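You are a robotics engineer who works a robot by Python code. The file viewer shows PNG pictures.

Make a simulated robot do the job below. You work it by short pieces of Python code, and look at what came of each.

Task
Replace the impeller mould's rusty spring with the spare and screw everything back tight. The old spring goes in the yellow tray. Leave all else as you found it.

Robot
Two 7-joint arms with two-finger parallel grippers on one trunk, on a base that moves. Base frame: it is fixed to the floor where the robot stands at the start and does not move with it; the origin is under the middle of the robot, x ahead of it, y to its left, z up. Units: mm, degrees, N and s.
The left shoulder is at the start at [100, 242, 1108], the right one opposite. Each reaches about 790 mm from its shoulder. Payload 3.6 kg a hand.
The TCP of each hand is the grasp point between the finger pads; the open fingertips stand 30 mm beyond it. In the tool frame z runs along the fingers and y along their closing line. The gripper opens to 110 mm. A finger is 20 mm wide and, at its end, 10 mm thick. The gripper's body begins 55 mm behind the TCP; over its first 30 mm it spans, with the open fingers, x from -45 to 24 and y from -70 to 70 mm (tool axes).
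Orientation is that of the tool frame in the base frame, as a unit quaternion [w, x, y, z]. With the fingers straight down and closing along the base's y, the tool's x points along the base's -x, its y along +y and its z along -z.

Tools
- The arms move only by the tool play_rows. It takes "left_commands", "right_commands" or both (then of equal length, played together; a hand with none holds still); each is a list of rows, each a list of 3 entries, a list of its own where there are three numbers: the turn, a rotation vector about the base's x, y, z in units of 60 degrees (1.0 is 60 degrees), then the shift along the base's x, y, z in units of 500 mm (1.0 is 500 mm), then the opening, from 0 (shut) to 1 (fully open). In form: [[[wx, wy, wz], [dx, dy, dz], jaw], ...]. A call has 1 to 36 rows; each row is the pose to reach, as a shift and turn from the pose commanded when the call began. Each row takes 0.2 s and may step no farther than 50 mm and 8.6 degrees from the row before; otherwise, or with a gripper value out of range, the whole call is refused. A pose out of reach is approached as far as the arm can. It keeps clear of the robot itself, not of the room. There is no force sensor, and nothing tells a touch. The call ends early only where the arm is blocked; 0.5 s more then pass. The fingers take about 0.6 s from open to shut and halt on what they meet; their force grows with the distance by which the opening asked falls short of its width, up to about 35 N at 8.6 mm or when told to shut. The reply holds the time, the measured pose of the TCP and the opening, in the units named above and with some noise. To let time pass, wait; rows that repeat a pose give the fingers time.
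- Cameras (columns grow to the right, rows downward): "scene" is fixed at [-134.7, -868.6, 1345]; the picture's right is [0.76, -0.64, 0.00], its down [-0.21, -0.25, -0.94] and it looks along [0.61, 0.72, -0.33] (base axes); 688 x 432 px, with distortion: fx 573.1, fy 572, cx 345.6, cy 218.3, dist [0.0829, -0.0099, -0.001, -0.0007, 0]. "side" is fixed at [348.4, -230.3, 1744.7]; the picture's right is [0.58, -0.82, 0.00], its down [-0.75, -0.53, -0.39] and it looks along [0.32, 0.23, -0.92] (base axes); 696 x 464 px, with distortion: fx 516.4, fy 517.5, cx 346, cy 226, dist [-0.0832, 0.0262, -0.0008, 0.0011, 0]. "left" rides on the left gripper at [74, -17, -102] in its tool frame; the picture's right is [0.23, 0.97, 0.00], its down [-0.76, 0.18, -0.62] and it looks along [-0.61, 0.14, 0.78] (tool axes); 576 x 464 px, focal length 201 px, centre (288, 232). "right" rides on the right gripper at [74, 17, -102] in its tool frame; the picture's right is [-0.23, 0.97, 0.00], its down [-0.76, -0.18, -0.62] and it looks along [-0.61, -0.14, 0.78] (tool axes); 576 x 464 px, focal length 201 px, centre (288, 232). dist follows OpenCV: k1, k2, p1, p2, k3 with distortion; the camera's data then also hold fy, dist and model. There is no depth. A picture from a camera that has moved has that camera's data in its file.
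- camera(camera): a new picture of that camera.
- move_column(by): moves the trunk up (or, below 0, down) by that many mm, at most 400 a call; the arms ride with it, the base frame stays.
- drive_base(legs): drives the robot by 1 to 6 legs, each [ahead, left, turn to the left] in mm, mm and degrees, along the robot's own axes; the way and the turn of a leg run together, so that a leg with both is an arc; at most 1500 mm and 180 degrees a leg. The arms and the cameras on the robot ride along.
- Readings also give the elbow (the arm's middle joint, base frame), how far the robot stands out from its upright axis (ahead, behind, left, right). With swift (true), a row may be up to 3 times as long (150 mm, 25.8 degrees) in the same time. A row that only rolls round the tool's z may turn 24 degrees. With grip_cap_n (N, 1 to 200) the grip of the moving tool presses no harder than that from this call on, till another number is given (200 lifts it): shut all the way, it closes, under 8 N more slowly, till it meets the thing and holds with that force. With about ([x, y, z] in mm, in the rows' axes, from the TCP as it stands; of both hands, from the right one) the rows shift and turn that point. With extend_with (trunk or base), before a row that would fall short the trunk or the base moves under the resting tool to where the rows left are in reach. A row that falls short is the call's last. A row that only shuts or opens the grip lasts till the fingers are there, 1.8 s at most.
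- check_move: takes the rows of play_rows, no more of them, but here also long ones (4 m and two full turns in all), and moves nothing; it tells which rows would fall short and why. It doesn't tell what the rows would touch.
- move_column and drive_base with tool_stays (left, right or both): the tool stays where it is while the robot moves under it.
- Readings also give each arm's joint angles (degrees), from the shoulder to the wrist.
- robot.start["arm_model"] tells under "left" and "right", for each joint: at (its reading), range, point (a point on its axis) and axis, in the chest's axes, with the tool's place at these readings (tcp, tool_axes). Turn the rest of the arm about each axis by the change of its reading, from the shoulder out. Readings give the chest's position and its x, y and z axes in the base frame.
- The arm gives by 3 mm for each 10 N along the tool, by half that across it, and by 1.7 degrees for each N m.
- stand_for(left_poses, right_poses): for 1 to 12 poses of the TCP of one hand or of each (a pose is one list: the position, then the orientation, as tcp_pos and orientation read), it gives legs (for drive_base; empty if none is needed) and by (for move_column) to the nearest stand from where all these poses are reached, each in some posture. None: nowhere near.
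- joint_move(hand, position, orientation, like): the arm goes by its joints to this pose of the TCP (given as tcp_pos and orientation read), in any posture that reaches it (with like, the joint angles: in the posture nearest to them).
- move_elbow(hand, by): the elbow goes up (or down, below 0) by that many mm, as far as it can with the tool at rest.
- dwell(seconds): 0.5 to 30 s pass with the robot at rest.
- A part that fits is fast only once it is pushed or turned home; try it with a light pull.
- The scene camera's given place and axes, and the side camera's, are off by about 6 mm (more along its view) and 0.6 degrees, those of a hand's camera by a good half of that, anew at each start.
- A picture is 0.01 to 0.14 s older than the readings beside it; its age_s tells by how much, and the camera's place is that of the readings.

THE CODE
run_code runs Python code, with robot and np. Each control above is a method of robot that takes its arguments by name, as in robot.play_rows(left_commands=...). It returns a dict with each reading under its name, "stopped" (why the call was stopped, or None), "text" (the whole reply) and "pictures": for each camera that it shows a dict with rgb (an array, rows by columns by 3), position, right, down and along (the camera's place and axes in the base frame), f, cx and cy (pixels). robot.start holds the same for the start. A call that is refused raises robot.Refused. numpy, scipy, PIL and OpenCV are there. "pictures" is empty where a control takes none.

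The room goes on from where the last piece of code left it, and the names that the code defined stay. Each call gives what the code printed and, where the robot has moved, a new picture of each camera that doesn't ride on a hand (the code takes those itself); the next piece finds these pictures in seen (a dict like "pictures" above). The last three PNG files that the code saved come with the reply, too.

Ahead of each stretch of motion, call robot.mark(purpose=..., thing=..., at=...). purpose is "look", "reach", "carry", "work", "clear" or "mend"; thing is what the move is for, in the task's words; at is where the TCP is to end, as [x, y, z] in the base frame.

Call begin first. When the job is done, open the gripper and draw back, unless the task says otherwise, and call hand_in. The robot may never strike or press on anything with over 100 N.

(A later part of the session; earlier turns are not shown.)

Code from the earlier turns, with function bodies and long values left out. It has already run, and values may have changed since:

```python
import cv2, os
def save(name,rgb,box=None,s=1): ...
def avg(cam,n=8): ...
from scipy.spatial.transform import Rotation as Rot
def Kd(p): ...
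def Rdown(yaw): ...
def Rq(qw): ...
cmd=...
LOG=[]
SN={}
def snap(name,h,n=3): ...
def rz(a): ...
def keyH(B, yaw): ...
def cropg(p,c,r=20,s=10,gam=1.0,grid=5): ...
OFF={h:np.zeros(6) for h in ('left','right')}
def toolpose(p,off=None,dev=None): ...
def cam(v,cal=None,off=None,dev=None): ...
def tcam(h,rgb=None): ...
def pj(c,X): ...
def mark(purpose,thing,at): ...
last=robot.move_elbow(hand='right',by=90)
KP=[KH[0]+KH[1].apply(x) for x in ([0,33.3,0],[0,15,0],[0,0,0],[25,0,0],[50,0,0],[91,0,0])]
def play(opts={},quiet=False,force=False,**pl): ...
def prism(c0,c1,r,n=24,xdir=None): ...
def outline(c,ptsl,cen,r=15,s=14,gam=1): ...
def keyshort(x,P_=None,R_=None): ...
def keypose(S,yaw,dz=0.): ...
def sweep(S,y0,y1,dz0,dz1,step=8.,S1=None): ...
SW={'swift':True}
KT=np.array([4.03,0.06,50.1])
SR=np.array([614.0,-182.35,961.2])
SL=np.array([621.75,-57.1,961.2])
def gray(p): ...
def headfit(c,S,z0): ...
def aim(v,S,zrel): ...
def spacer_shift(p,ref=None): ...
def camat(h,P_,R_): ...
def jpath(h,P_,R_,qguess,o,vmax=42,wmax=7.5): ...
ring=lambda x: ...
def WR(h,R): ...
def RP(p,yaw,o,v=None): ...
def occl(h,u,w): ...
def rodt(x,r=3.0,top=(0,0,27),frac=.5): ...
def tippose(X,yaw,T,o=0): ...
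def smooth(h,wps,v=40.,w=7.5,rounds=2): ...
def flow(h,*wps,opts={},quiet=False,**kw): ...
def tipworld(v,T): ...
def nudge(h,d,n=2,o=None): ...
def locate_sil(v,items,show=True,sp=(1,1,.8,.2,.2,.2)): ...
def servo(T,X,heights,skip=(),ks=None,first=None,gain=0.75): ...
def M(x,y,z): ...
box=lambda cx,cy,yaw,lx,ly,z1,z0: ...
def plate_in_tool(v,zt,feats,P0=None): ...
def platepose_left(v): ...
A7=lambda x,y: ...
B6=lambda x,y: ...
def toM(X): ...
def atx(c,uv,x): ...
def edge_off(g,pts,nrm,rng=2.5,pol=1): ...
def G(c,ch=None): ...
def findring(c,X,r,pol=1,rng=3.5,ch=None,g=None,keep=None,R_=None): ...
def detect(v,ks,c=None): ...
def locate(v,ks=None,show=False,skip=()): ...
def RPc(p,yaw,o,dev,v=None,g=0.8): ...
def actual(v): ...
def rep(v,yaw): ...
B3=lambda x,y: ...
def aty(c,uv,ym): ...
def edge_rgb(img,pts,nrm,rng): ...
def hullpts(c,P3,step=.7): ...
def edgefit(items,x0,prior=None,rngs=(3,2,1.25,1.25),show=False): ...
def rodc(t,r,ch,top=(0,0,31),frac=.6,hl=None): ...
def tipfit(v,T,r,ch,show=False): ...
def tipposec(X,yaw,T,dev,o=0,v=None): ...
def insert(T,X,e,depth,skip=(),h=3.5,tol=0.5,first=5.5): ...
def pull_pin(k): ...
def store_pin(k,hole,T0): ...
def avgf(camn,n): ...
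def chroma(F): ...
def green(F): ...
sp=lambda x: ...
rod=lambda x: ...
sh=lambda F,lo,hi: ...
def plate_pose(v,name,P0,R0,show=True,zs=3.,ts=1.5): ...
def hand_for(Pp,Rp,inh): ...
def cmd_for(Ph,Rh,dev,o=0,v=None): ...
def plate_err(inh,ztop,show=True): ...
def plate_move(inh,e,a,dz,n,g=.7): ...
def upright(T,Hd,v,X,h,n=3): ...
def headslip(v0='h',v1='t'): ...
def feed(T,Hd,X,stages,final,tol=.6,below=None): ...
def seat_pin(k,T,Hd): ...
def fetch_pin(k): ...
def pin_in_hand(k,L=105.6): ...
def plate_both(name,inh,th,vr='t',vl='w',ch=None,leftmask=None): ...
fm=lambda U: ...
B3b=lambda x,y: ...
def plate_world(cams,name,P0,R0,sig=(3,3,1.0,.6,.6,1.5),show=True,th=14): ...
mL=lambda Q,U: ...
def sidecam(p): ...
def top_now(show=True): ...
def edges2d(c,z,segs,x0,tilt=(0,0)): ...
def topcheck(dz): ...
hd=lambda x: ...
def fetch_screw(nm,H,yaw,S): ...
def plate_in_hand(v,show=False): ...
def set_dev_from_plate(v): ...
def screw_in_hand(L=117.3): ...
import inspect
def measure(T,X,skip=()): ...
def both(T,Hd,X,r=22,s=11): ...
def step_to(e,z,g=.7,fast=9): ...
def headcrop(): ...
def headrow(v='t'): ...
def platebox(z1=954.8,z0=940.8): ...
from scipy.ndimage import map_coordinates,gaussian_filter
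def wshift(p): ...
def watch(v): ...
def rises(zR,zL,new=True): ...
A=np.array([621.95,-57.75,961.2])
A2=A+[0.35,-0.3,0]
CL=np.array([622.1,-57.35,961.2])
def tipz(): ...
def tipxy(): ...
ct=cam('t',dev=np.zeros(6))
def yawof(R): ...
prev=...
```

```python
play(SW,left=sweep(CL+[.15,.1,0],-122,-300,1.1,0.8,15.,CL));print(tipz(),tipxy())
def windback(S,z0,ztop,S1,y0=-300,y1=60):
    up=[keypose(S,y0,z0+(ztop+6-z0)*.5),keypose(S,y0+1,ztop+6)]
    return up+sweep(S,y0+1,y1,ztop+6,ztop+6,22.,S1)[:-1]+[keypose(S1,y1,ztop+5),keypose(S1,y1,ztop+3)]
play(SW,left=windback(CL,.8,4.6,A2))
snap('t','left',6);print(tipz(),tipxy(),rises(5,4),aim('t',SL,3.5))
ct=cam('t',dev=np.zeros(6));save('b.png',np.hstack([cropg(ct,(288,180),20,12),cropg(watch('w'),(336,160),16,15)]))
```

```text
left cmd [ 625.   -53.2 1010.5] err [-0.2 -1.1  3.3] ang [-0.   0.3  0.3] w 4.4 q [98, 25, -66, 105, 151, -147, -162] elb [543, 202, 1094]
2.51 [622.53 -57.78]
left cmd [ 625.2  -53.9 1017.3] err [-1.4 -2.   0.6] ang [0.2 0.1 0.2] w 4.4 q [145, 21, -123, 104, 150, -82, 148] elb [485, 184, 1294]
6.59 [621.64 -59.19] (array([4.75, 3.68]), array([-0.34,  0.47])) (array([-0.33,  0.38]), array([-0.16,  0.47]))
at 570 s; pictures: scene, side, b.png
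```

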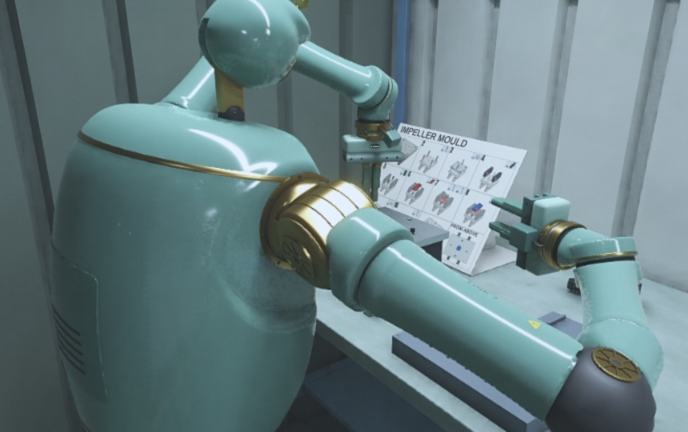

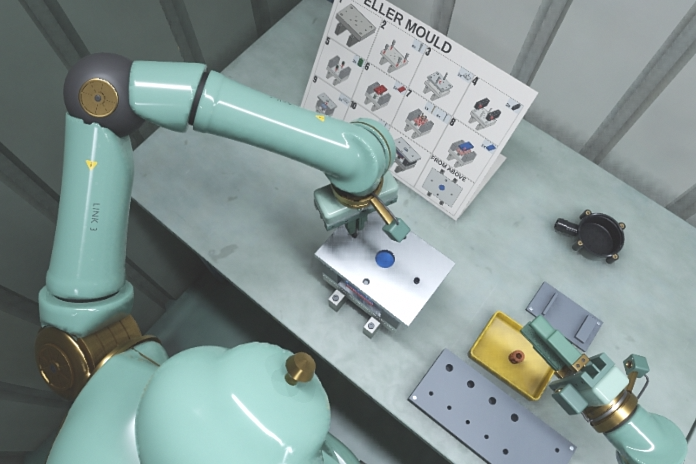

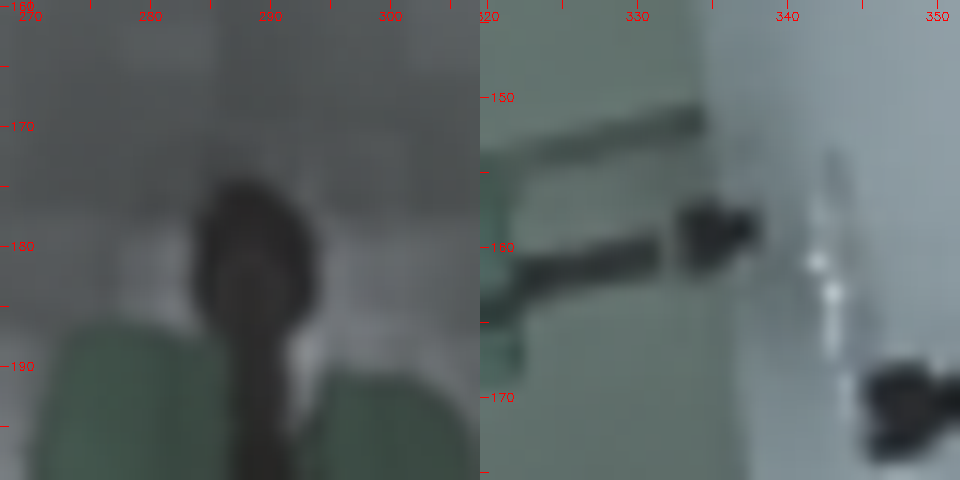

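```python
def stroke(Ain,C,top,Anext,y1=-300,step=18.):
    """key from 3 above the head: in, one clockwise turn, out and back"""
    z=top-3.7;dz=(60-y1)/360
    play(quiet=True,left=[keypose(Ain,60,top+.6),keypose(Ain,60,top-1.6),keypose(Ain,59,z)]);a=tipz()
    play(SW,quiet=True,left=sweep(Ain,59,45,z,z,7.,C)+sweep(C,45,y1,z,z-dz,step));b=tipz()
    ye=((yawof(Rq(last['left_orientation']))-y1+180)%360-180);w=last['left_width']
    play(SW,quiet=True,left=windback(C,z-dz,top-dz,Anext,y0=y1))
    snap('t','left',6);return dict(inz=round(a-top,1),endz=round(b-(top-dz),1),yawerr=round(ye,1),w=w)
def look(zR,zL,S):
    r=rises(zR,zL)[0];am=aim('t',S,3.0);ty=SN['t']['cmd'][1].apply([0,1,0])[:2];return r,am[0].round(2),am[1].round(2),tipxy()
A3=np.array([622.2,-57.65,961.2]);ims=[]
for top in(4,3):
    print(stroke(A3,CL,top,A3));l=look(5,top-1,SL);print(l)
    ims.append(np.vstack([cropg(cam('t',dev=np.zeros(6)),(288,180),16,12),cropg(watch('w'),(336,160),16,12)]))
    if l[0][1]>top-0.4: break
save('b.png',np.hstack(ims))
```

```text
{'inz': 0.5, 'endz': -3.7, 'yawerr': np.float64(0.0), 'w': 4.4}
(array([5.03, 3.02]), array([0.06, 0.03]), array([-0.06, -0.04]), array([622.56, -56.55]))
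{'inz': -4.5, 'endz': -3.3, 'yawerr': np.float64(0.1), 'w': 4.4}
(array([4.98, 2.  ]), array([-0.29, -0.15]), array([0.27, 0.18]), array([621.78, -57.1 ]))
at 590 s; pictures: scene, side, b.png
```

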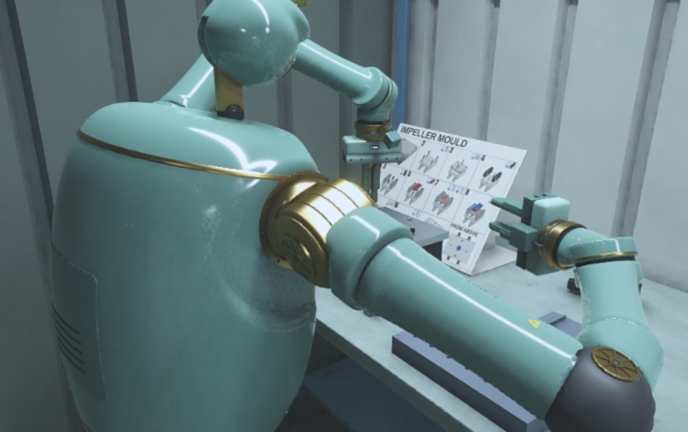

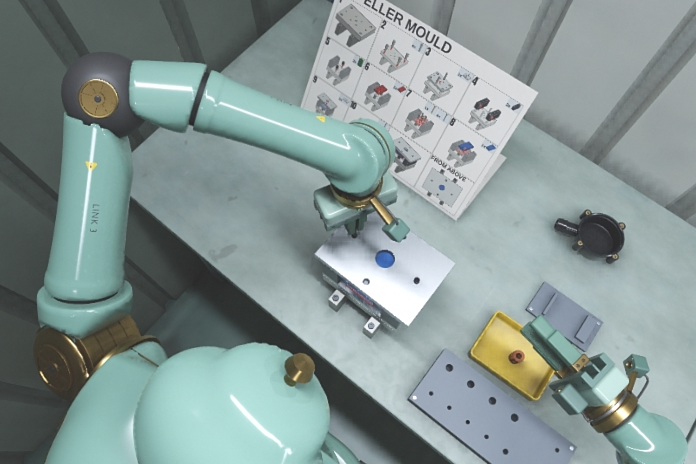

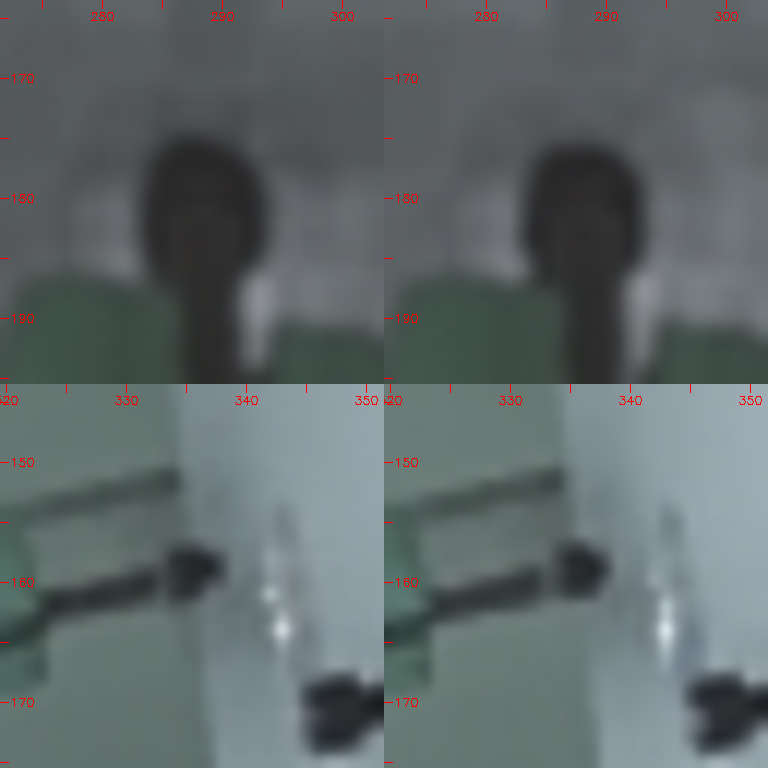

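```python
print(stroke(A3,CL,2,A3));l=look(5,1,SL);print(l)
def yawerr(y): return round(float((yawof(Rq(last['left_orientation']))-y+180)%360-180),1)
def enter(Ain,top,y=60):
    play(quiet=True,left=[keypose(Ain,y,top+.6),keypose(Ain,y,top-1.6),keypose(Ain,y-1,top-3.7)]);return round(tipz()-top,1)
def creep(C,y0,y1,z,chunk=20,step=7.,wmax=4.55):
    y=y0
    while y>y1+1e-6:
        yn=max(y-chunk,y1);play(quiet=True,left=sweep(C,y,yn,z,z,step));y=yn
        print('  yaw',y,'err',yawerr(y),'w',last['left_width'],'tip',tipz(),tipxy())
        if last['left_width']>wmax or yawerr(y)>1.2: break
    return y
if 0.6<l[0][1]<1.5:
    print(enter(A3,1))
    play(SW,quiet=True,left=sweep(A3,59,45,-2.7,-2.7,7.,CL)+sweep(CL,45,-170,-2.7,-3.4,18.));print(yawerr(-170),last['left_width'],tipz())
    if last['left_width']<4.55: yL=creep(CL,-170,-300,-3.6,chunk=18.6,step=6.3)
    snap('t','left',4);snap('w','right',4)
    save('b.png',np.hstack([cropg(cam('t',dev=np.zeros(6)),(288,190),30,8),cropg(watch('w'),(330,160),30,8)]))
```

```text
{'inz': -3.8, 'endz': -2.7, 'yawerr': np.float64(-0.2), 'w': 4.4}
(array([4.95, 0.05]), array([0.2, 0.5]), array([-0.53,  0.08]), array([622.16, -57.15]))
at 600 s; pictures: scene, side
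```

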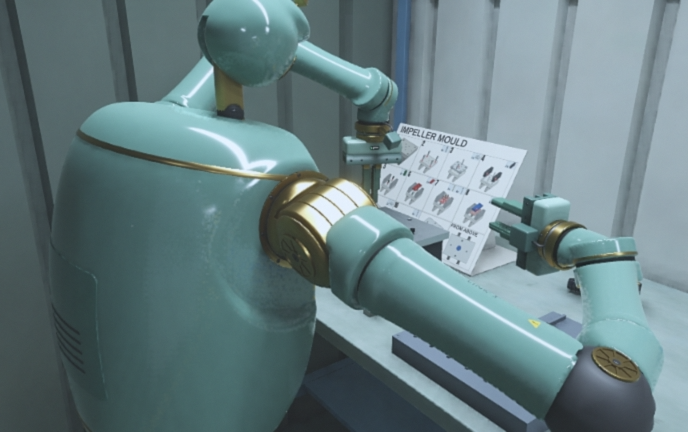

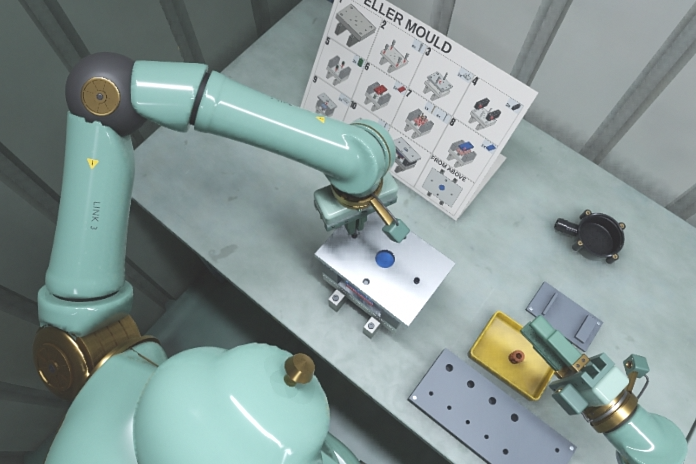

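```python
for z0 in(0,.5,1,1.5,2): print(z0,rises(5,z0))
c=watch('w')
save('a.png',np.hstack([outline(c,[hd(SL+[.5,0,z])],(336,160),8,20) for z in(0,1,2)]))
save('b.png',np.hstack([np.vstack([ims[0],]),ims[1],np.vstack([cropg(cam('t',dev=np.zeros(6)),(288,180),16,12),cropg(c,(336,160),16,12)])]))
```

```text
0 (array([4.96, 0.46]), array([-0.34,  0.38]))
0.5 (array([4.95, 0.44]), array([-0.34,  0.38]))
1 (array([4.95, 0.06]), array([-0.34,  0.38]))
1.5 (array([4.96, 0.31]), array([-0.34,  0.38]))
2 (array([ 4.96, -7.93]), array([-0.34,  0.38]))
at 600 s; pictures: a.png, b.png
```

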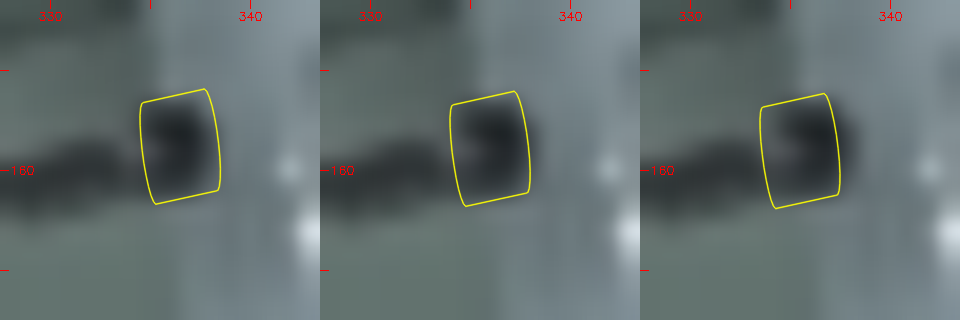

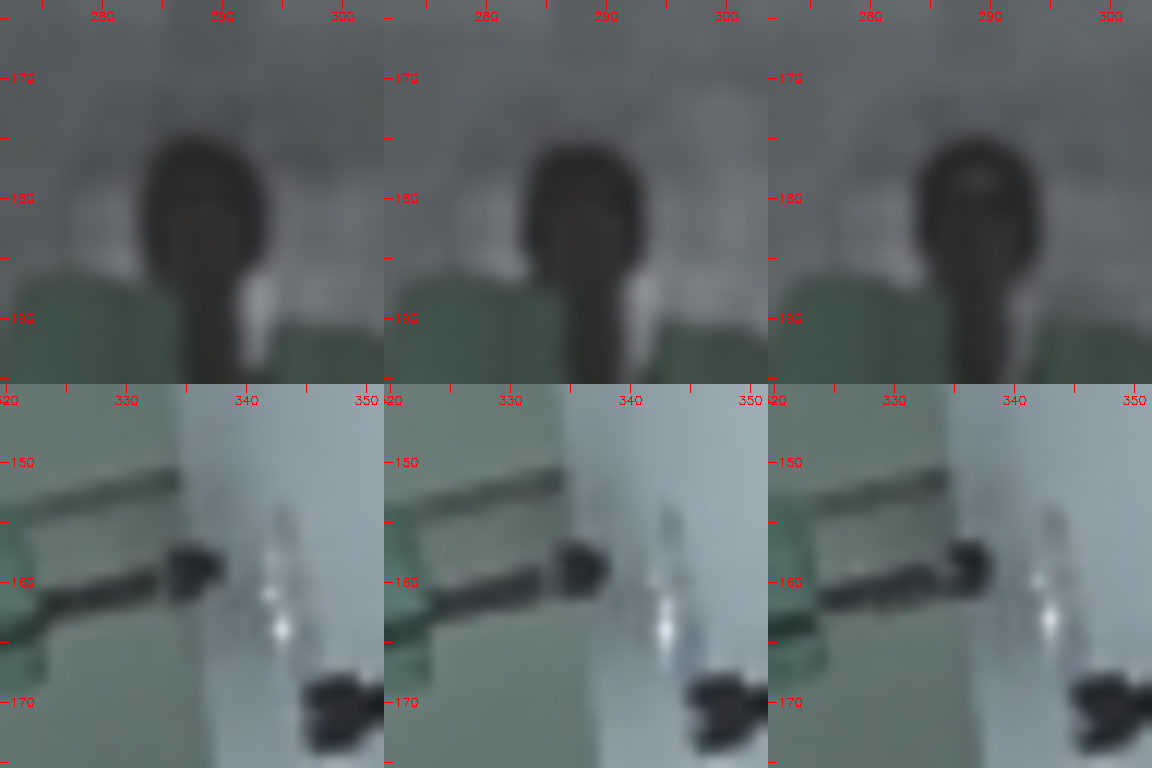

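```python
print(enter(A3+[-.25,0,0],1))
play(SW,quiet=True,left=sweep(A3+[-.25,0,0],59,45,-2.7,-2.7,7.,CL)+sweep(CL,45,-140,-2.7,-3.3,17.));print(yawerr(-140),last['left_width'],tipz())
if last['left_width']<4.55: yL=creep(CL,-140,-300,-3.6,chunk=23,step=7.7)
snap('t','left',4);snap('w','right',4)
save('b.png',np.hstack([cropg(cam('t',dev=np.zeros(6)),(288,190),30,8),cropg(watch('w'),(330,160),30,8)]))
```

```text
-0.4
-0.1 4.4 -3.61
  yaw -163 err 0.0 w 4.4 tip -2.71 [621.97 -57.49]
  yaw -186 err 0.0 w 4.4 tip -2.82 [620.5  -58.07]
  yaw -209 err 0.0 w 4.4 tip -3.49 [620.32 -57.23]
  yaw -232 err -0.1 w 4.4 tip -2.92 [620.89 -57.14]
  yaw -255 err -0.0 w 4.4 tip -2.12 [622.62 -56.69]
  yaw -278 err 0.1 w 4.4 tip -3.49 [620.85 -56.06]
  yaw -300 err 0.0 w 4.4 tip -3.5 [621.58 -56.05]
at 612 s; pictures: scene, side, b.png
```

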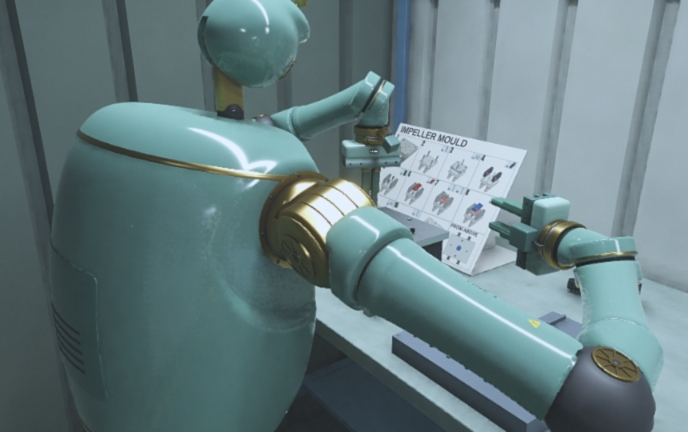

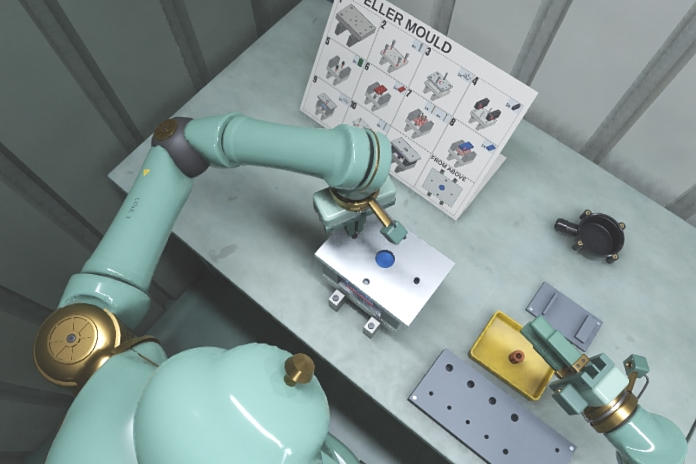

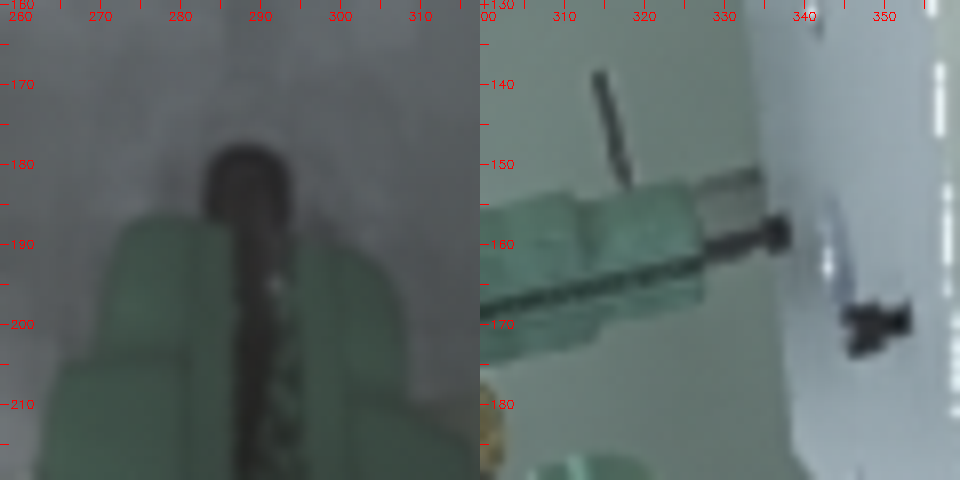

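```python
A4=np.array([621.8,-57.2,961.2])
play(SW,quiet=True,left=windback(CL,-3.6,0.1,A4,y0=-300,y1=-120))
snap('t','left',6);print(tipz(),tipxy(),aim('t',SL,3.1),rises(5,0.2))
c=watch('w')
save('b.png',np.hstack([cropg(cam('t',dev=np.zeros(6)),(288,180),16,15),outline(c,[hd(SL+[.5,0,0])],(336,160),12,20)]))
```

```text
2.68 [623.04 -58.03] (array([0.19, 0.45]), array([ 0.49, -0.06])) (array([5.11, 0.26]), array([-0.05,  0.12]))
at 615 s; pictures: scene, side, b.png
```

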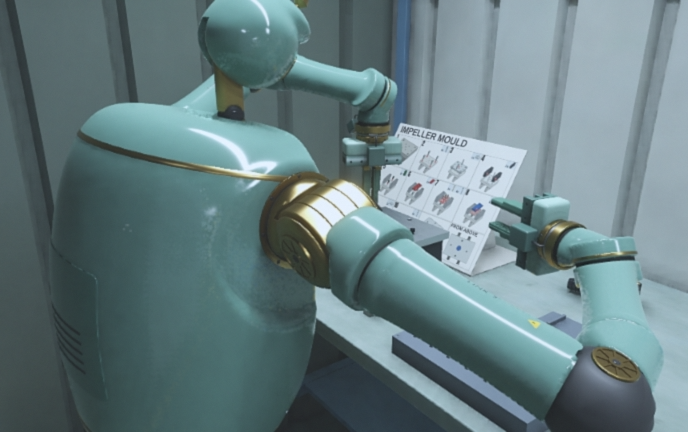

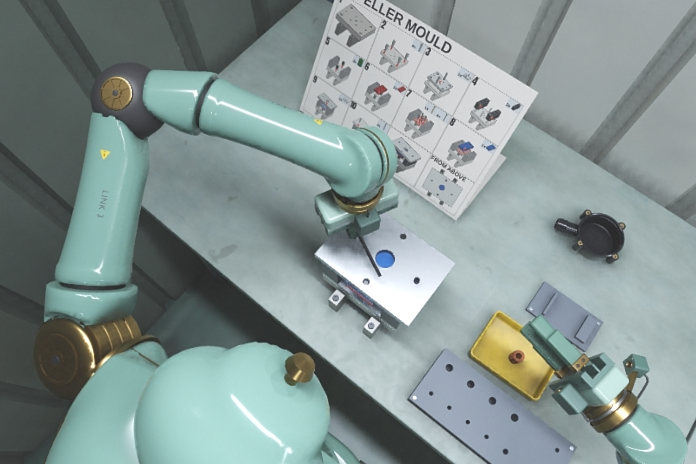

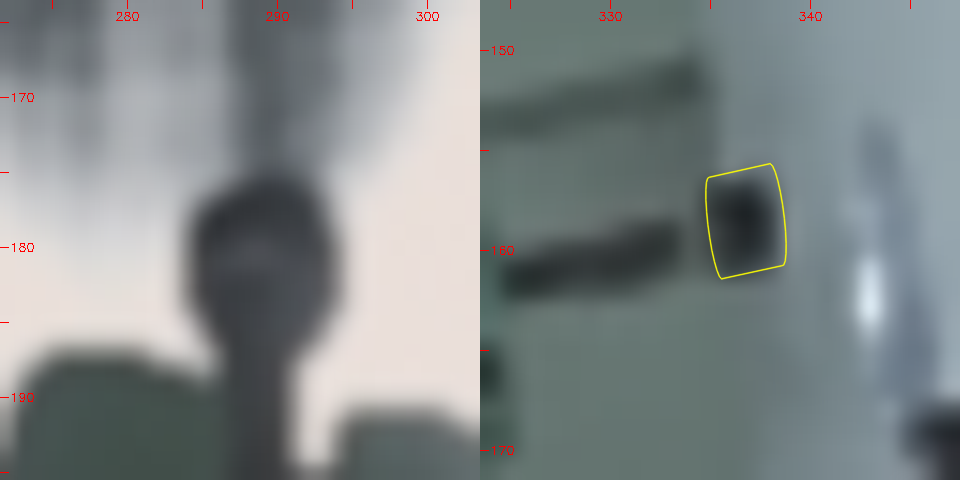

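```python
A5=A4+[.35,-.05,0]
print(enter(A5,0.1,y=-120))
yL=creep(A5*.5+CL*.5,-121,-300,-3.8,chunk=15,step=5.)
snap('t','left',4);snap('w','right',4)
save('b.png',np.hstack([cropg(cam('t',dev=np.zeros(6)),(288,200),40,6),cropg(watch('w'),(330,160),40,6)]))
```

```text
-4.4
  yaw -136 err -0.2 w 4.4 tip -4.49 [621.94 -58.12]
  yaw -151 err -0.0 w 4.4 tip -3.71 [621.18 -57.12]
  yaw -166 err 0.1 w 4.4 tip -3.7 [621.61 -56.57]
  yaw -181 err 0.3 w 4.4 tip -3.61 [620.73 -56.71]
  yaw -196 err 0.6 w 4.5 tip -2.39 [620.58 -57.44]
  yaw -211 err 1.0 w 4.6 tip -3.9 [622.31 -57.67]
at 621 s; pictures: scene, side, b.png
```

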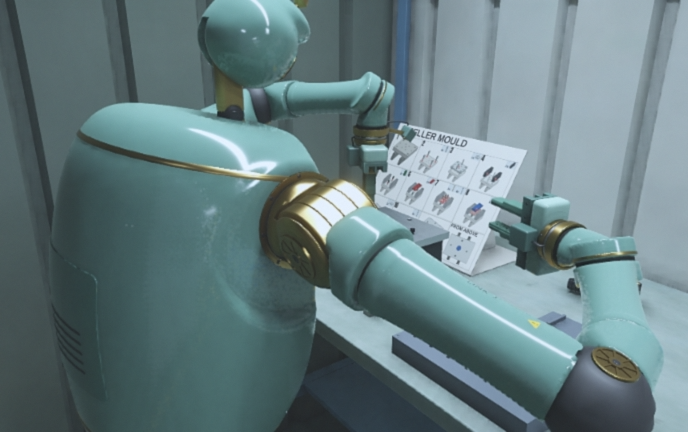

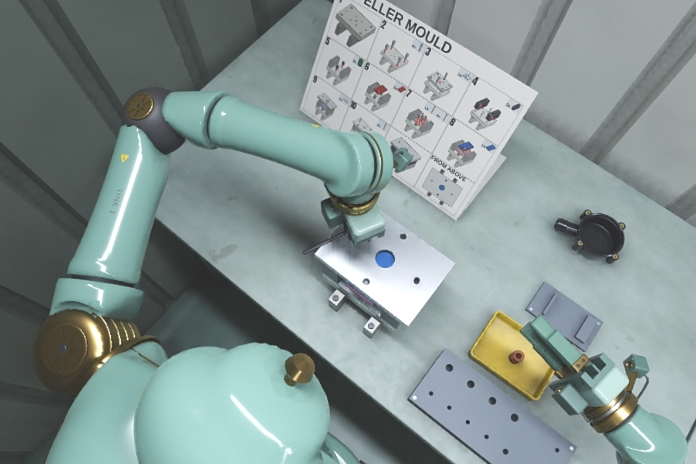

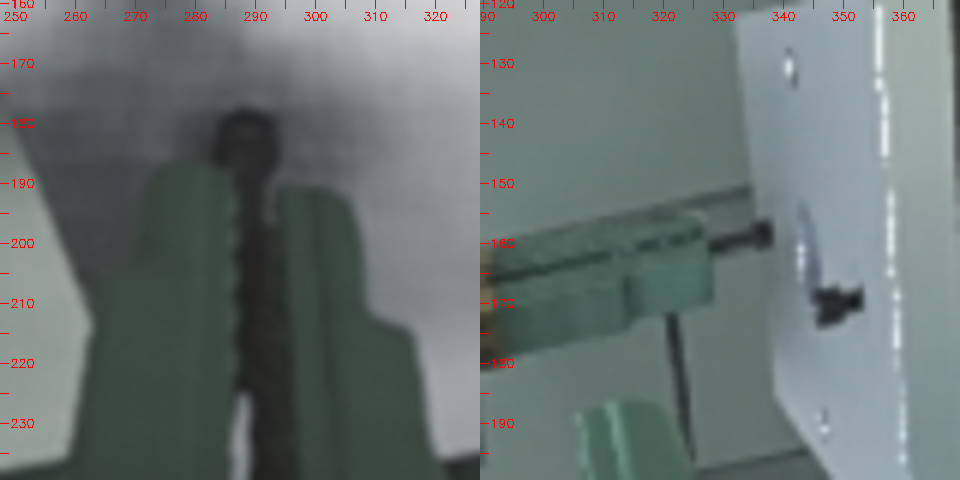

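```python
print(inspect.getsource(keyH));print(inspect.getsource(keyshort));print(Kd,KP)
def keyangle(y,show=True):
    cs=sidecam(avg('side',6));snap('w','right',4);cw=watch('w')
    P_,R_=cmd['left'][0]+OFF['left'][:3],Rdown(y);B=P_+R_.apply([4.03,0,14.2])
    def fn(x,a=30,b=92):
        d=(Rot.from_euler('z',y+x[0],degrees=True)).apply([np.cos(np.radians(x[1])),0,np.sin(np.radians(x[1]))]);n=np.cross([0,0,1],d)
        return prism(B+n*x[2]+d*a,B+n*x[2]+d*b,2.7,12,xdir=[0,0,1])
    def mk(c):
        U=pj(c,fn([0,0,0],42,84));a,b=U[:12].mean(0),U[12:].mean(0);L=np.linalg.norm(b-a);t=(b-a)/L
        return lambda G:((G-a)@t>0)&((G-a)@t<L)
    x=edgefit([(cs,fn,mk(cs))],[3,0,0],prior=lambda x:[x[1]/.05,x[2]/.4],rngs=(4,3,2,1.5))
    if show: save('a.png',np.hstack([outline(cs,[fn(x),fn([0,0,0])],pj(cs,fn(x)).mean(0),40,6),outline(cw,[fn(x)],pj(cw,fn(x)).mean(0),40,6)]))
    return x.round(2)
print(keyangle(yL))
```

```text
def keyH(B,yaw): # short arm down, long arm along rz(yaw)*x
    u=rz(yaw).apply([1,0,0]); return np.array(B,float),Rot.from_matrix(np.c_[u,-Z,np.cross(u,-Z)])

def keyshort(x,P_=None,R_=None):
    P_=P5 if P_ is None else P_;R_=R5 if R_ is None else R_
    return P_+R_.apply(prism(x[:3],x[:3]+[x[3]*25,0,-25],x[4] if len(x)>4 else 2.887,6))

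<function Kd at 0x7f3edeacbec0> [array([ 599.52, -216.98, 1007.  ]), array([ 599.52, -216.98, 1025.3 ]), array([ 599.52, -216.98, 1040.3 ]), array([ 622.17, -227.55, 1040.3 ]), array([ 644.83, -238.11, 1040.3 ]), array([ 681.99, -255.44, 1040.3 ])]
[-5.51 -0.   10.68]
at 621 s; pictures: a.png
```

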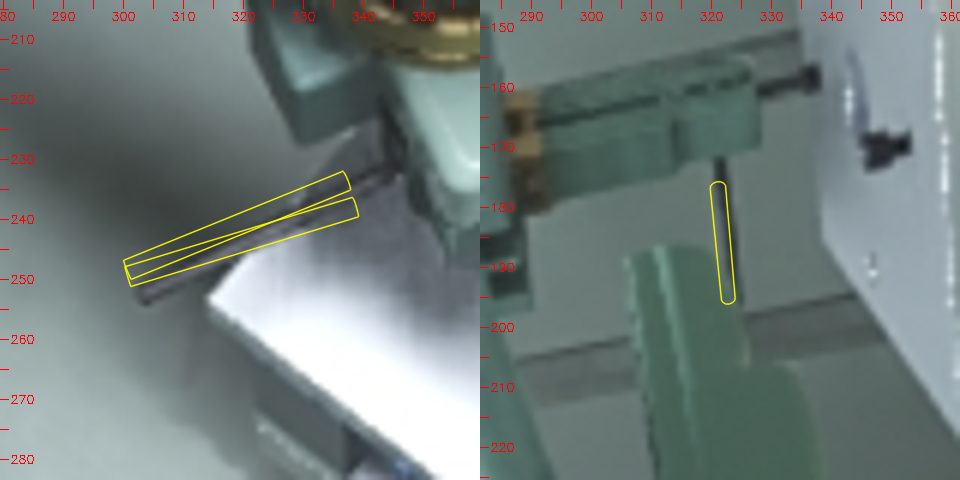

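```python
def keyangle(y,show=True):
    cs=sidecam(avg('side',6));g=gray(cs).astype(float)
    P_,R_=cmd['left'][0]+OFF['left'][:3],Rdown(y);B=P_+R_.apply([4.03,0,15.5])
    def line(t,off=0):
        d=rz(y+t).apply([1,0,0]);n=np.cross([0,0,1],d);return pj(cs,B+n*off+np.outer(np.linspace(66,90,25),d))
    ts=np.arange(-6,22,.1);S_=lambda U:map_coordinates(g,[U[:,1],U[:,0]],order=1)
    sc=np.array([(np.minimum(S_(line(t,5.5)),S_(line(t,-5.5)))-(S_(line(t,-1.2))+S_(line(t))+S_(line(t,1.2)))/3).mean() for t in ts]);t=ts[sc.argmax()]
    im=cropg(cs,line(t)[0],30,7);x0,y0=np.round(line(t)[0]).astype(int)-30
    for u in line(t)[::6]: cv2.circle(im,tuple(np.round((u+.5-[x0,y0])*7).astype(int).tolist()),2,(255,255,0),-1)
    KI.append(im);return round(t,1),round(y+t,1),round(sc.max(),1)
KI=[];print(keyangle(yL))
CT=A5*.5+CL*.5
yL=creep(CT,yL,yL-8,-3.8,chunk=8,step=2.7);print(keyangle(yL))
snap('t','left',4);save('a.png',np.hstack(KI+[cropg(cam('t',dev=np.zeros(6)),(288,205),42,5)]))
```

```text
(np.float64(1.9), np.float64(-209.1), np.float64(2.6))
  yaw -219 err 1.1 w 4.6 tip -3.91 [622.17 -57.55]
(np.float64(12.6), np.float64(-206.4), np.float64(3.1))
at 622 s; pictures: scene, side, a.png
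```

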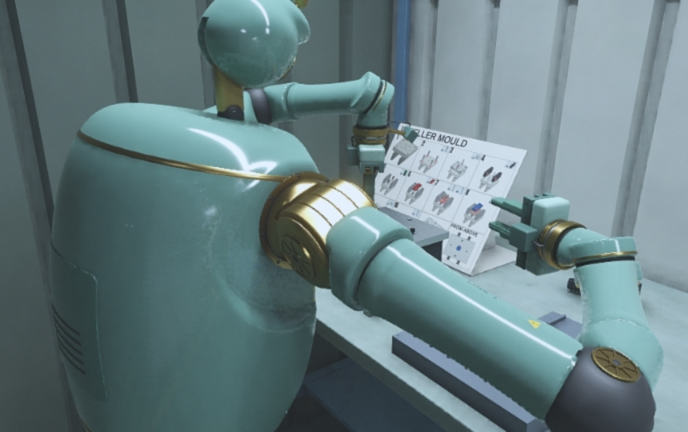

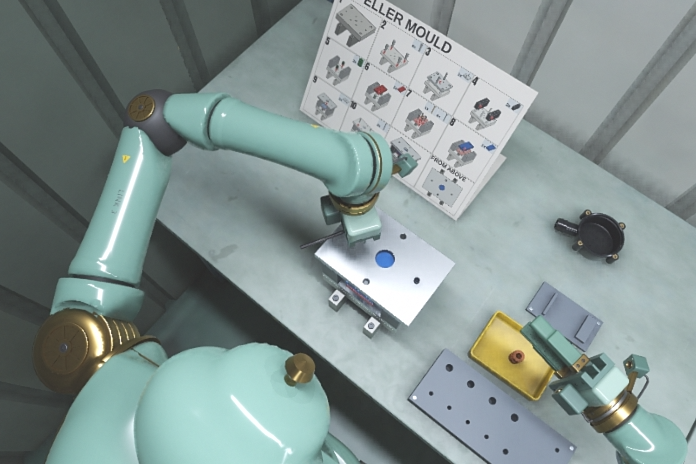

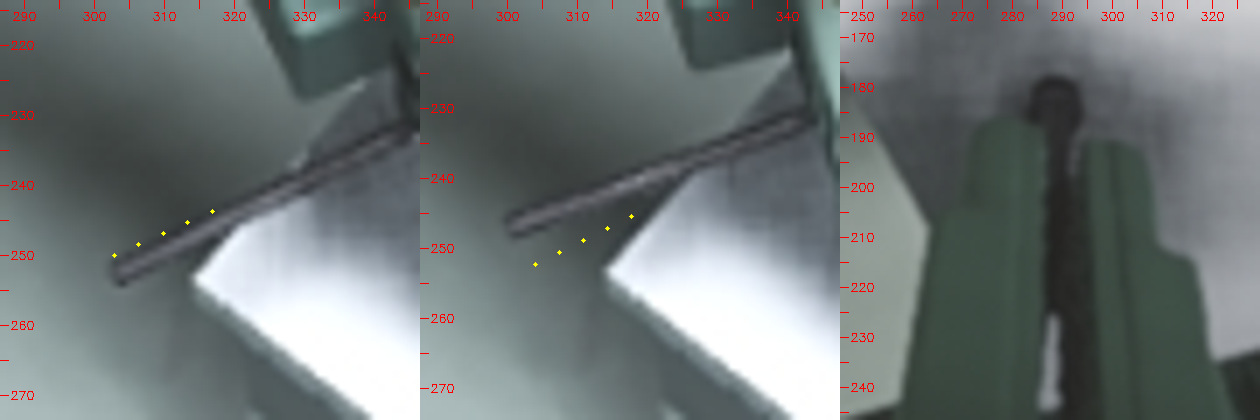

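```python
def keyangle(y,rng=(-4,22)):
    cs=sidecam(avg('side',8));im_=cs['rgb'].astype(float);g=(im_[...,0]+im_[...,2])/2-im_[...,1]
    P_,R_=cmd['left'][0]+OFF['left'][:3],Rdown(y);B=P_+R_.apply([4.03,0,15.5])
    def line(t,off=0):
        d=rz(y+t).apply([1,0,0]);n=np.cross([0,0,1],d);return pj(cs,B+n*off+np.outer(np.linspace(68,89,25),d))
    ts=np.arange(*rng,.1);S_=lambda U:map_coordinates(g,[U[:,1],U[:,0]],order=1)
    sc=np.array([(-(S_(line(t,6))+S_(line(t,-6)))/2+(S_(line(t,-1.2))+S_(line(t))+S_(line(t,1.2)))/3).mean() for t in ts]);t=ts[sc.argmax()]
    im=cropg(cs,line(t)[0],30,6);x0,y0=np.round(line(t)[0]).astype(int)-30
    for u in line(t)[::6]: cv2.circle(im,tuple(np.round((u+.5-[x0,y0])*6).astype(int).tolist()),2,(255,255,0),-1)
    KI.append(im);return float(round(t,1)),float(round(y+t,1)),float(round(sc.max(),1))
KI=[];k0=keyangle(yL);print(k0)
for i in range(2):
    yL=creep(CT,yL,yL-8,-3.8,chunk=8,step=2.7);k=keyangle(yL);print(k)
    if k0[1]-k[1]<4 or last['left_width']>5.3: break
    k0=k
snap('t','left',4);save('a.png',np.hstack(KI+[cropg(cam('t',dev=np.zeros(6)),(288,205),36,5)]))
```

```text
(6.0, -213.0, 5.0)
  yaw -227 err 0.9 w 6.1 tip -2.71 [621.44 -58.42]
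(9.5, -217.5, 4.9)
at 623 s; pictures: scene, side, a.png
```

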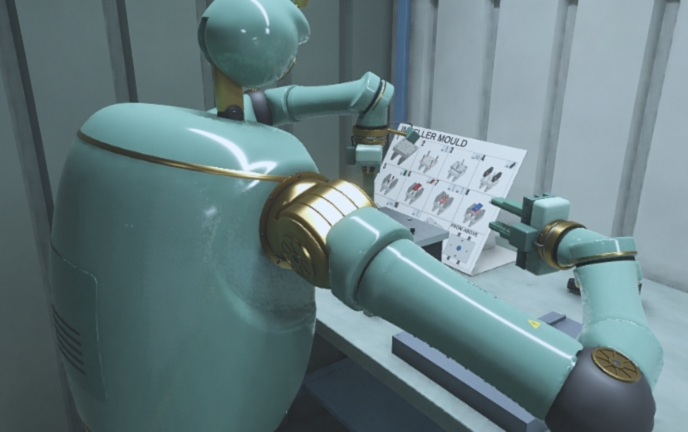

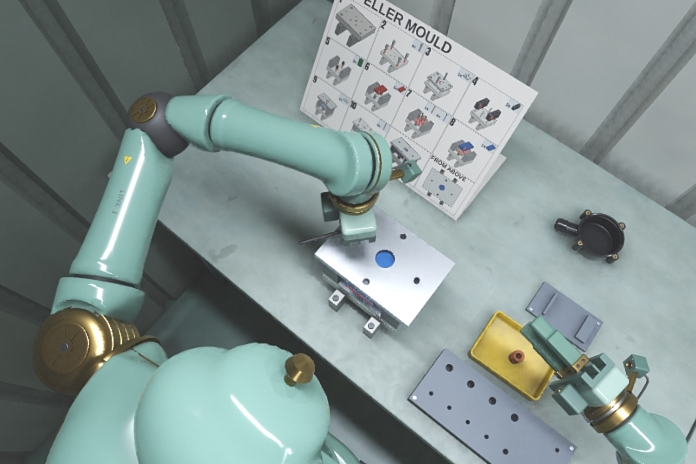

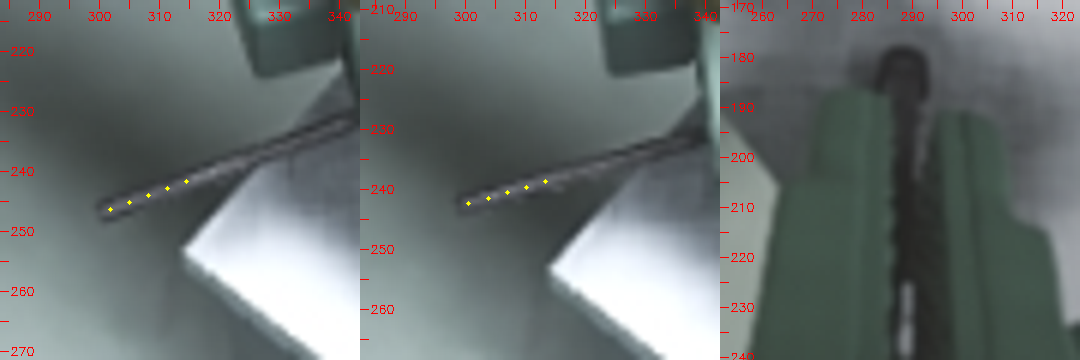

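```python
play(quiet=True,left=sweep(CT,yL,yL+8,-3.8,-3.6,4.));yL+=8;print(last['left_width'],yawerr(yL),keyangle(yL))
CR=np.array([614.4,-182.4,961.2]);AR=CR+[0.1,-0.3,0]
mark('reach','right screw',keypose(AR,60,8)[0])
rows=[keypose(CT,yL,0),keypose(CT,yL+1,6),keypose(CT,yL+6,13)]
n=13
for i in range(1,n+1):
    s=i/n;u=s*s*(3-2*s);rows.append(keypose(CT+(AR-CT)*u,yL+6+(60-yL-6)*s,13+9*np.sin(np.pi*s)))
rows+=[keypose(AR,60,10),keypose(AR,60,8)]
play(SW,left=rows)
snap('t','left',6);print(tipz(),tipxy(),aim('t',SR,3.0),rises(5,0.))
c=watch('w');P_,R_=toolpose(SN['t']);kk=P_+R_.apply(prism(KT,KT-[0,0,20],2.7));kl=P_+R_.apply(prism([-20,0,14.2],[-88,0,14.2],2.7,xdir=[0,0,1]))
ct=tcam('left',SN['t']['rgb'])
save('b.png',np.hstack([outline(ct,[prism(KT,KT-[0,0,20],2.7)],(288,190),24,10),outline(c,[hd(SL+[.5,0,0]),kk,kl],(338,160),30,8)]))
```

```text
4.5 -0.0 (2.2, -216.8, 4.7)
left cmd [ 617.4 -178.5 1017.7] err [-1.6 -1.1  1.6] ang [ 0.1  0.1 -0.2] w 4.4 q [143, 1, -119, 90, 157, -81, 153] elb [499, 70, 1295]
8.0 [ 613.67 -182.97] (array([ 0.41, -0.28]), array([ 0.04, -0.49])) (array([ 5.13, -0.04]), array([-0.13,  0.11]))
at 628 s; pictures: scene, side, b.png
```

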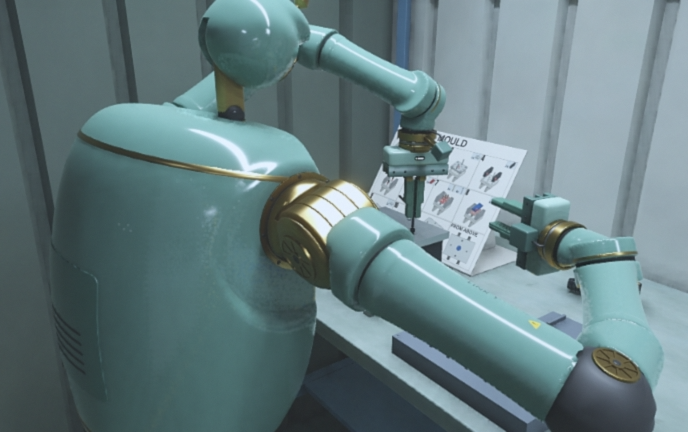

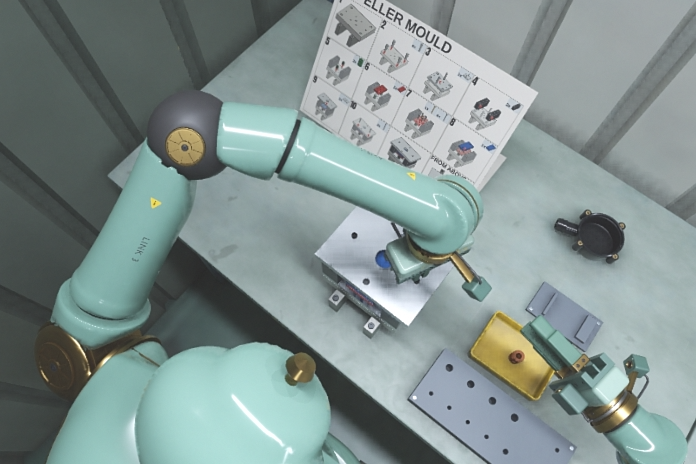

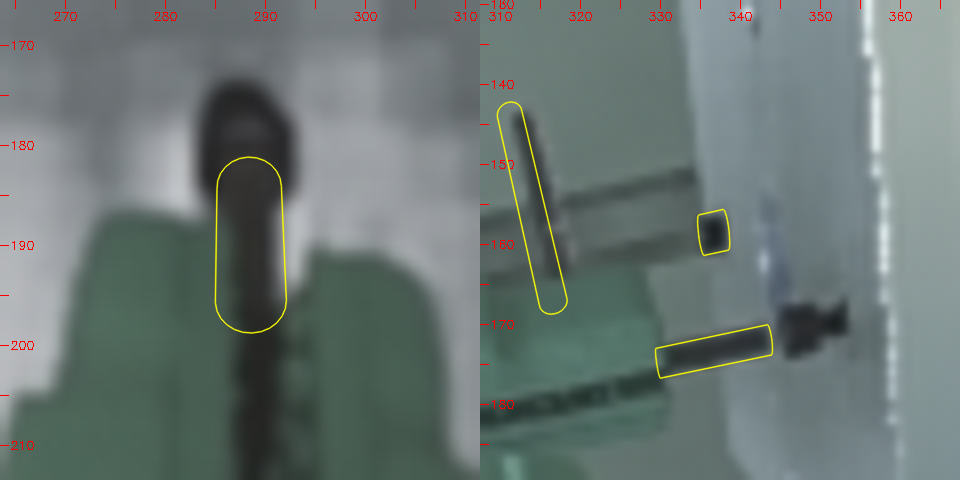

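```python
AR2=AR+[.25,-.2,0];mark('work','right screw',keypose(AR2,60,1.3)[0]);ims=[]
for top in(5,4):
    print(stroke(AR2,CR,top,AR2,step=15. if top==5 else 18.));l=look(top-1,0,SR);print(l)
    ims.append(np.vstack([cropg(cam('t',dev=np.zeros(6)),(288,180),16,12),cropg(watch('w'),(345,170),16,12)]))
    if l[0][0]>top-0.4: break
    ty=Rdown(60).apply([0,1,0]);AR2=AR2+.5*l[1][1]*ty
save('b.png',np.hstack(ims));print(AR2)
```

```text
{'inz': -2.9, 'endz': -3.5, 'yawerr': np.float64(0.1), 'w': 4.4}
(array([4.08, 0.24]), array([1.1 , 0.04]), array([-0.58, -0.93]), array([ 614.8 , -182.18]))
{'inz': -3.4, 'endz': -3.1, 'yawerr': np.float64(-0.3), 'w': 4.4}
(array([3.02, 0.18]), array([0.58, 0.42]), array([-0.65, -0.29]), array([ 613.77, -183.19]))
[ 614.55 -182.79  961.2 ]
at 649 s; pictures: scene, side, b.png
```

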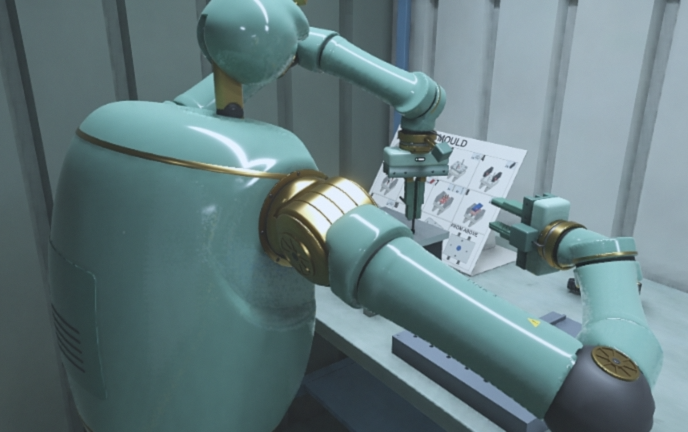

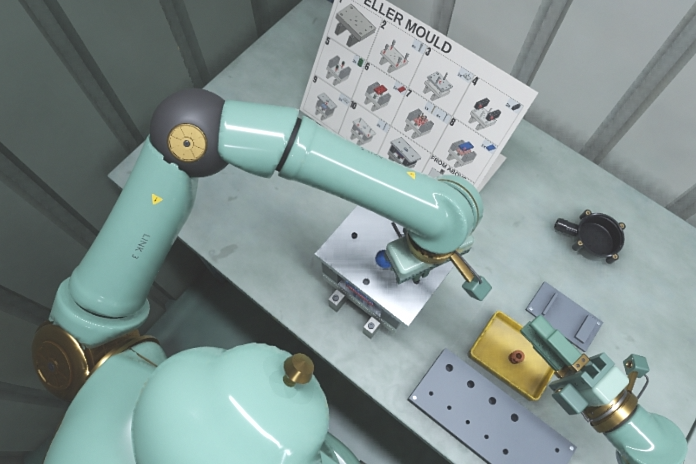

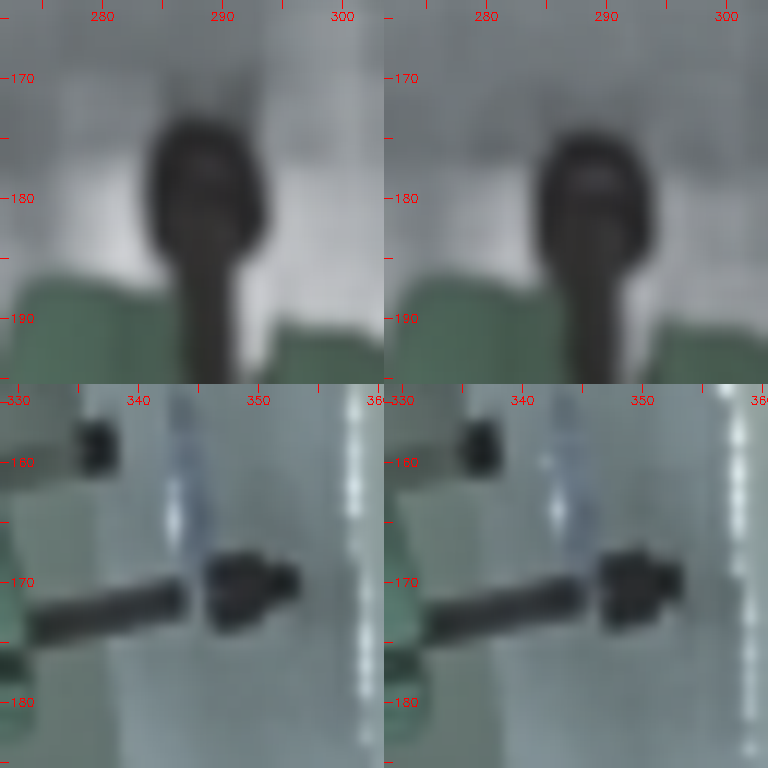

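```python
ims=[]
for top in(3,2):
    print(stroke(AR2,CR,top,AR2));l=look(top-1,0,SR);print(l)
    ims.append(np.vstack([cropg(cam('t',dev=np.zeros(6)),(288,180),16,12),outline(watch('w'),[hd(SR+[.5,0,top-1])],(345,170),16,12)]))
    if l[0][0]>top-0.4: break
    AR2=AR2+.4*l[1][1]*ty
save('b.png',np.hstack(ims));print(AR2)
```

```text
{'inz': -1.8, 'endz': -2.8, 'yawerr': np.float64(0.0), 'w': 4.4}
(array([ 2.06, -0.51]), array([ 1.54, -0.04]), array([-0.74, -1.35]), array([ 614.16, -181.65]))
{'inz': -2.1, 'endz': -2.5, 'yawerr': np.float64(-0.4), 'w': 4.4}
(array([1.11, 0.36]), array([ 0.96, -0.39]), array([-0.14, -1.03]), array([ 614.11, -183.23]))
[ 614.7  -182.87  961.2 ]
at 669 s; pictures: scene, side, b.png
```

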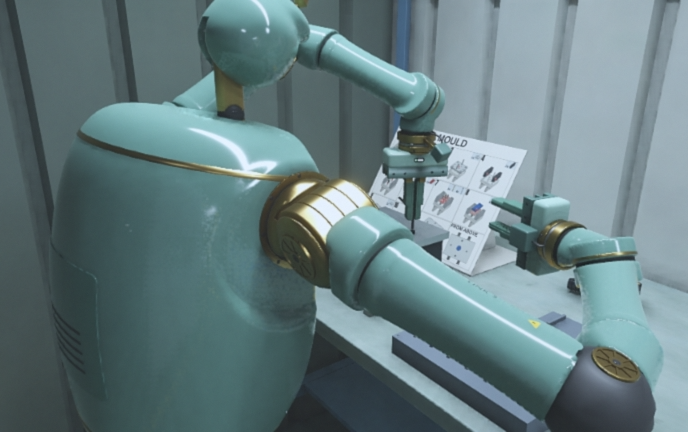

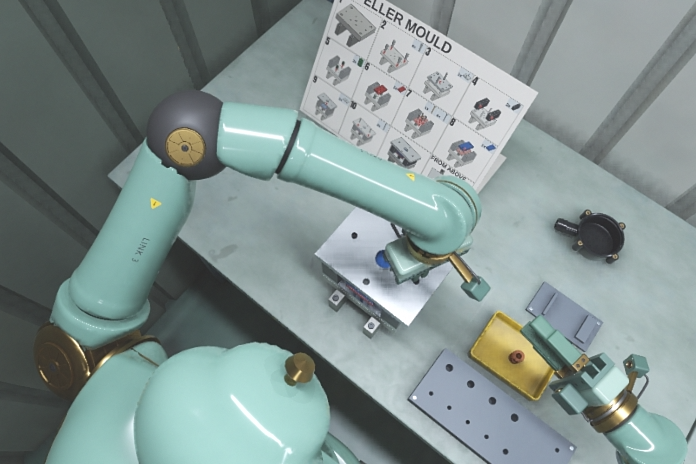

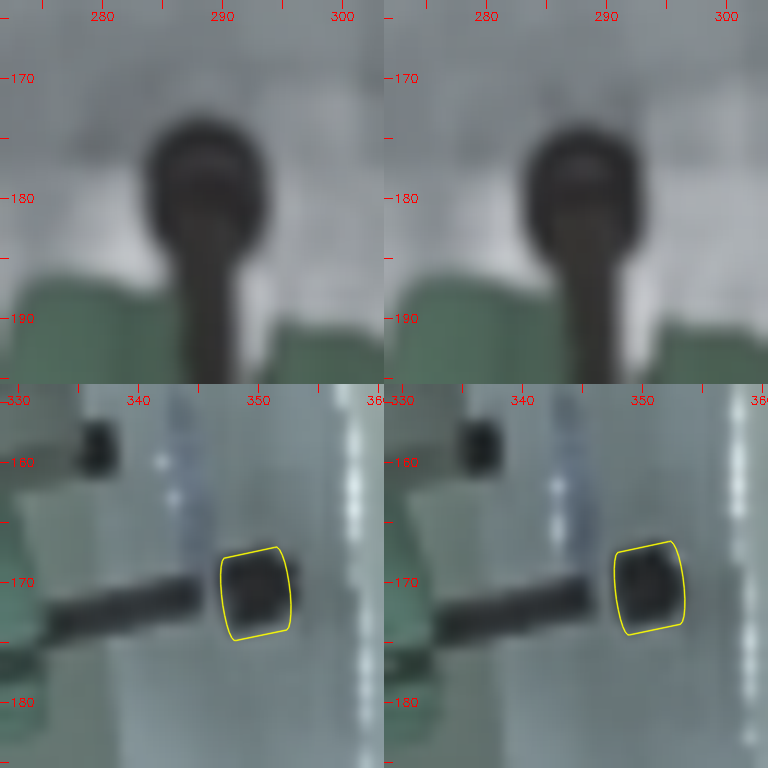

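```python
AR3=AR2+[-.15,-.4,0]
print(enter(AR3,0.8))
play(SW,quiet=True,left=sweep(AR3,59,45,-2.9,-2.9,7.,CR)+sweep(CR,45,-225,-2.9,-3.8,17.));print(yawerr(-225),last['left_width'],tipz());yR=-225
if last['left_width']<4.55: yR=creep(CR,-225,-300,-4.0,chunk=25,step=6.3,wmax=4.45)
print(yR,rises(0.2,0))
```

```text
-4.0
0.1 4.4 -3.0
  yaw -250 err -0.2 w 4.4 tip -3.07 [ 613.6  -183.07]
  yaw -275 err -0.1 w 4.4 tip -2.4 [ 614.48 -181.91]
  yaw -300 err 0.0 w 4.4 tip -3.21 [ 613.11 -183.03]
-300 (array([ 0.16, -0.27]), array([-0.23,  0.15]))
at 677 s; pictures: scene, side
```

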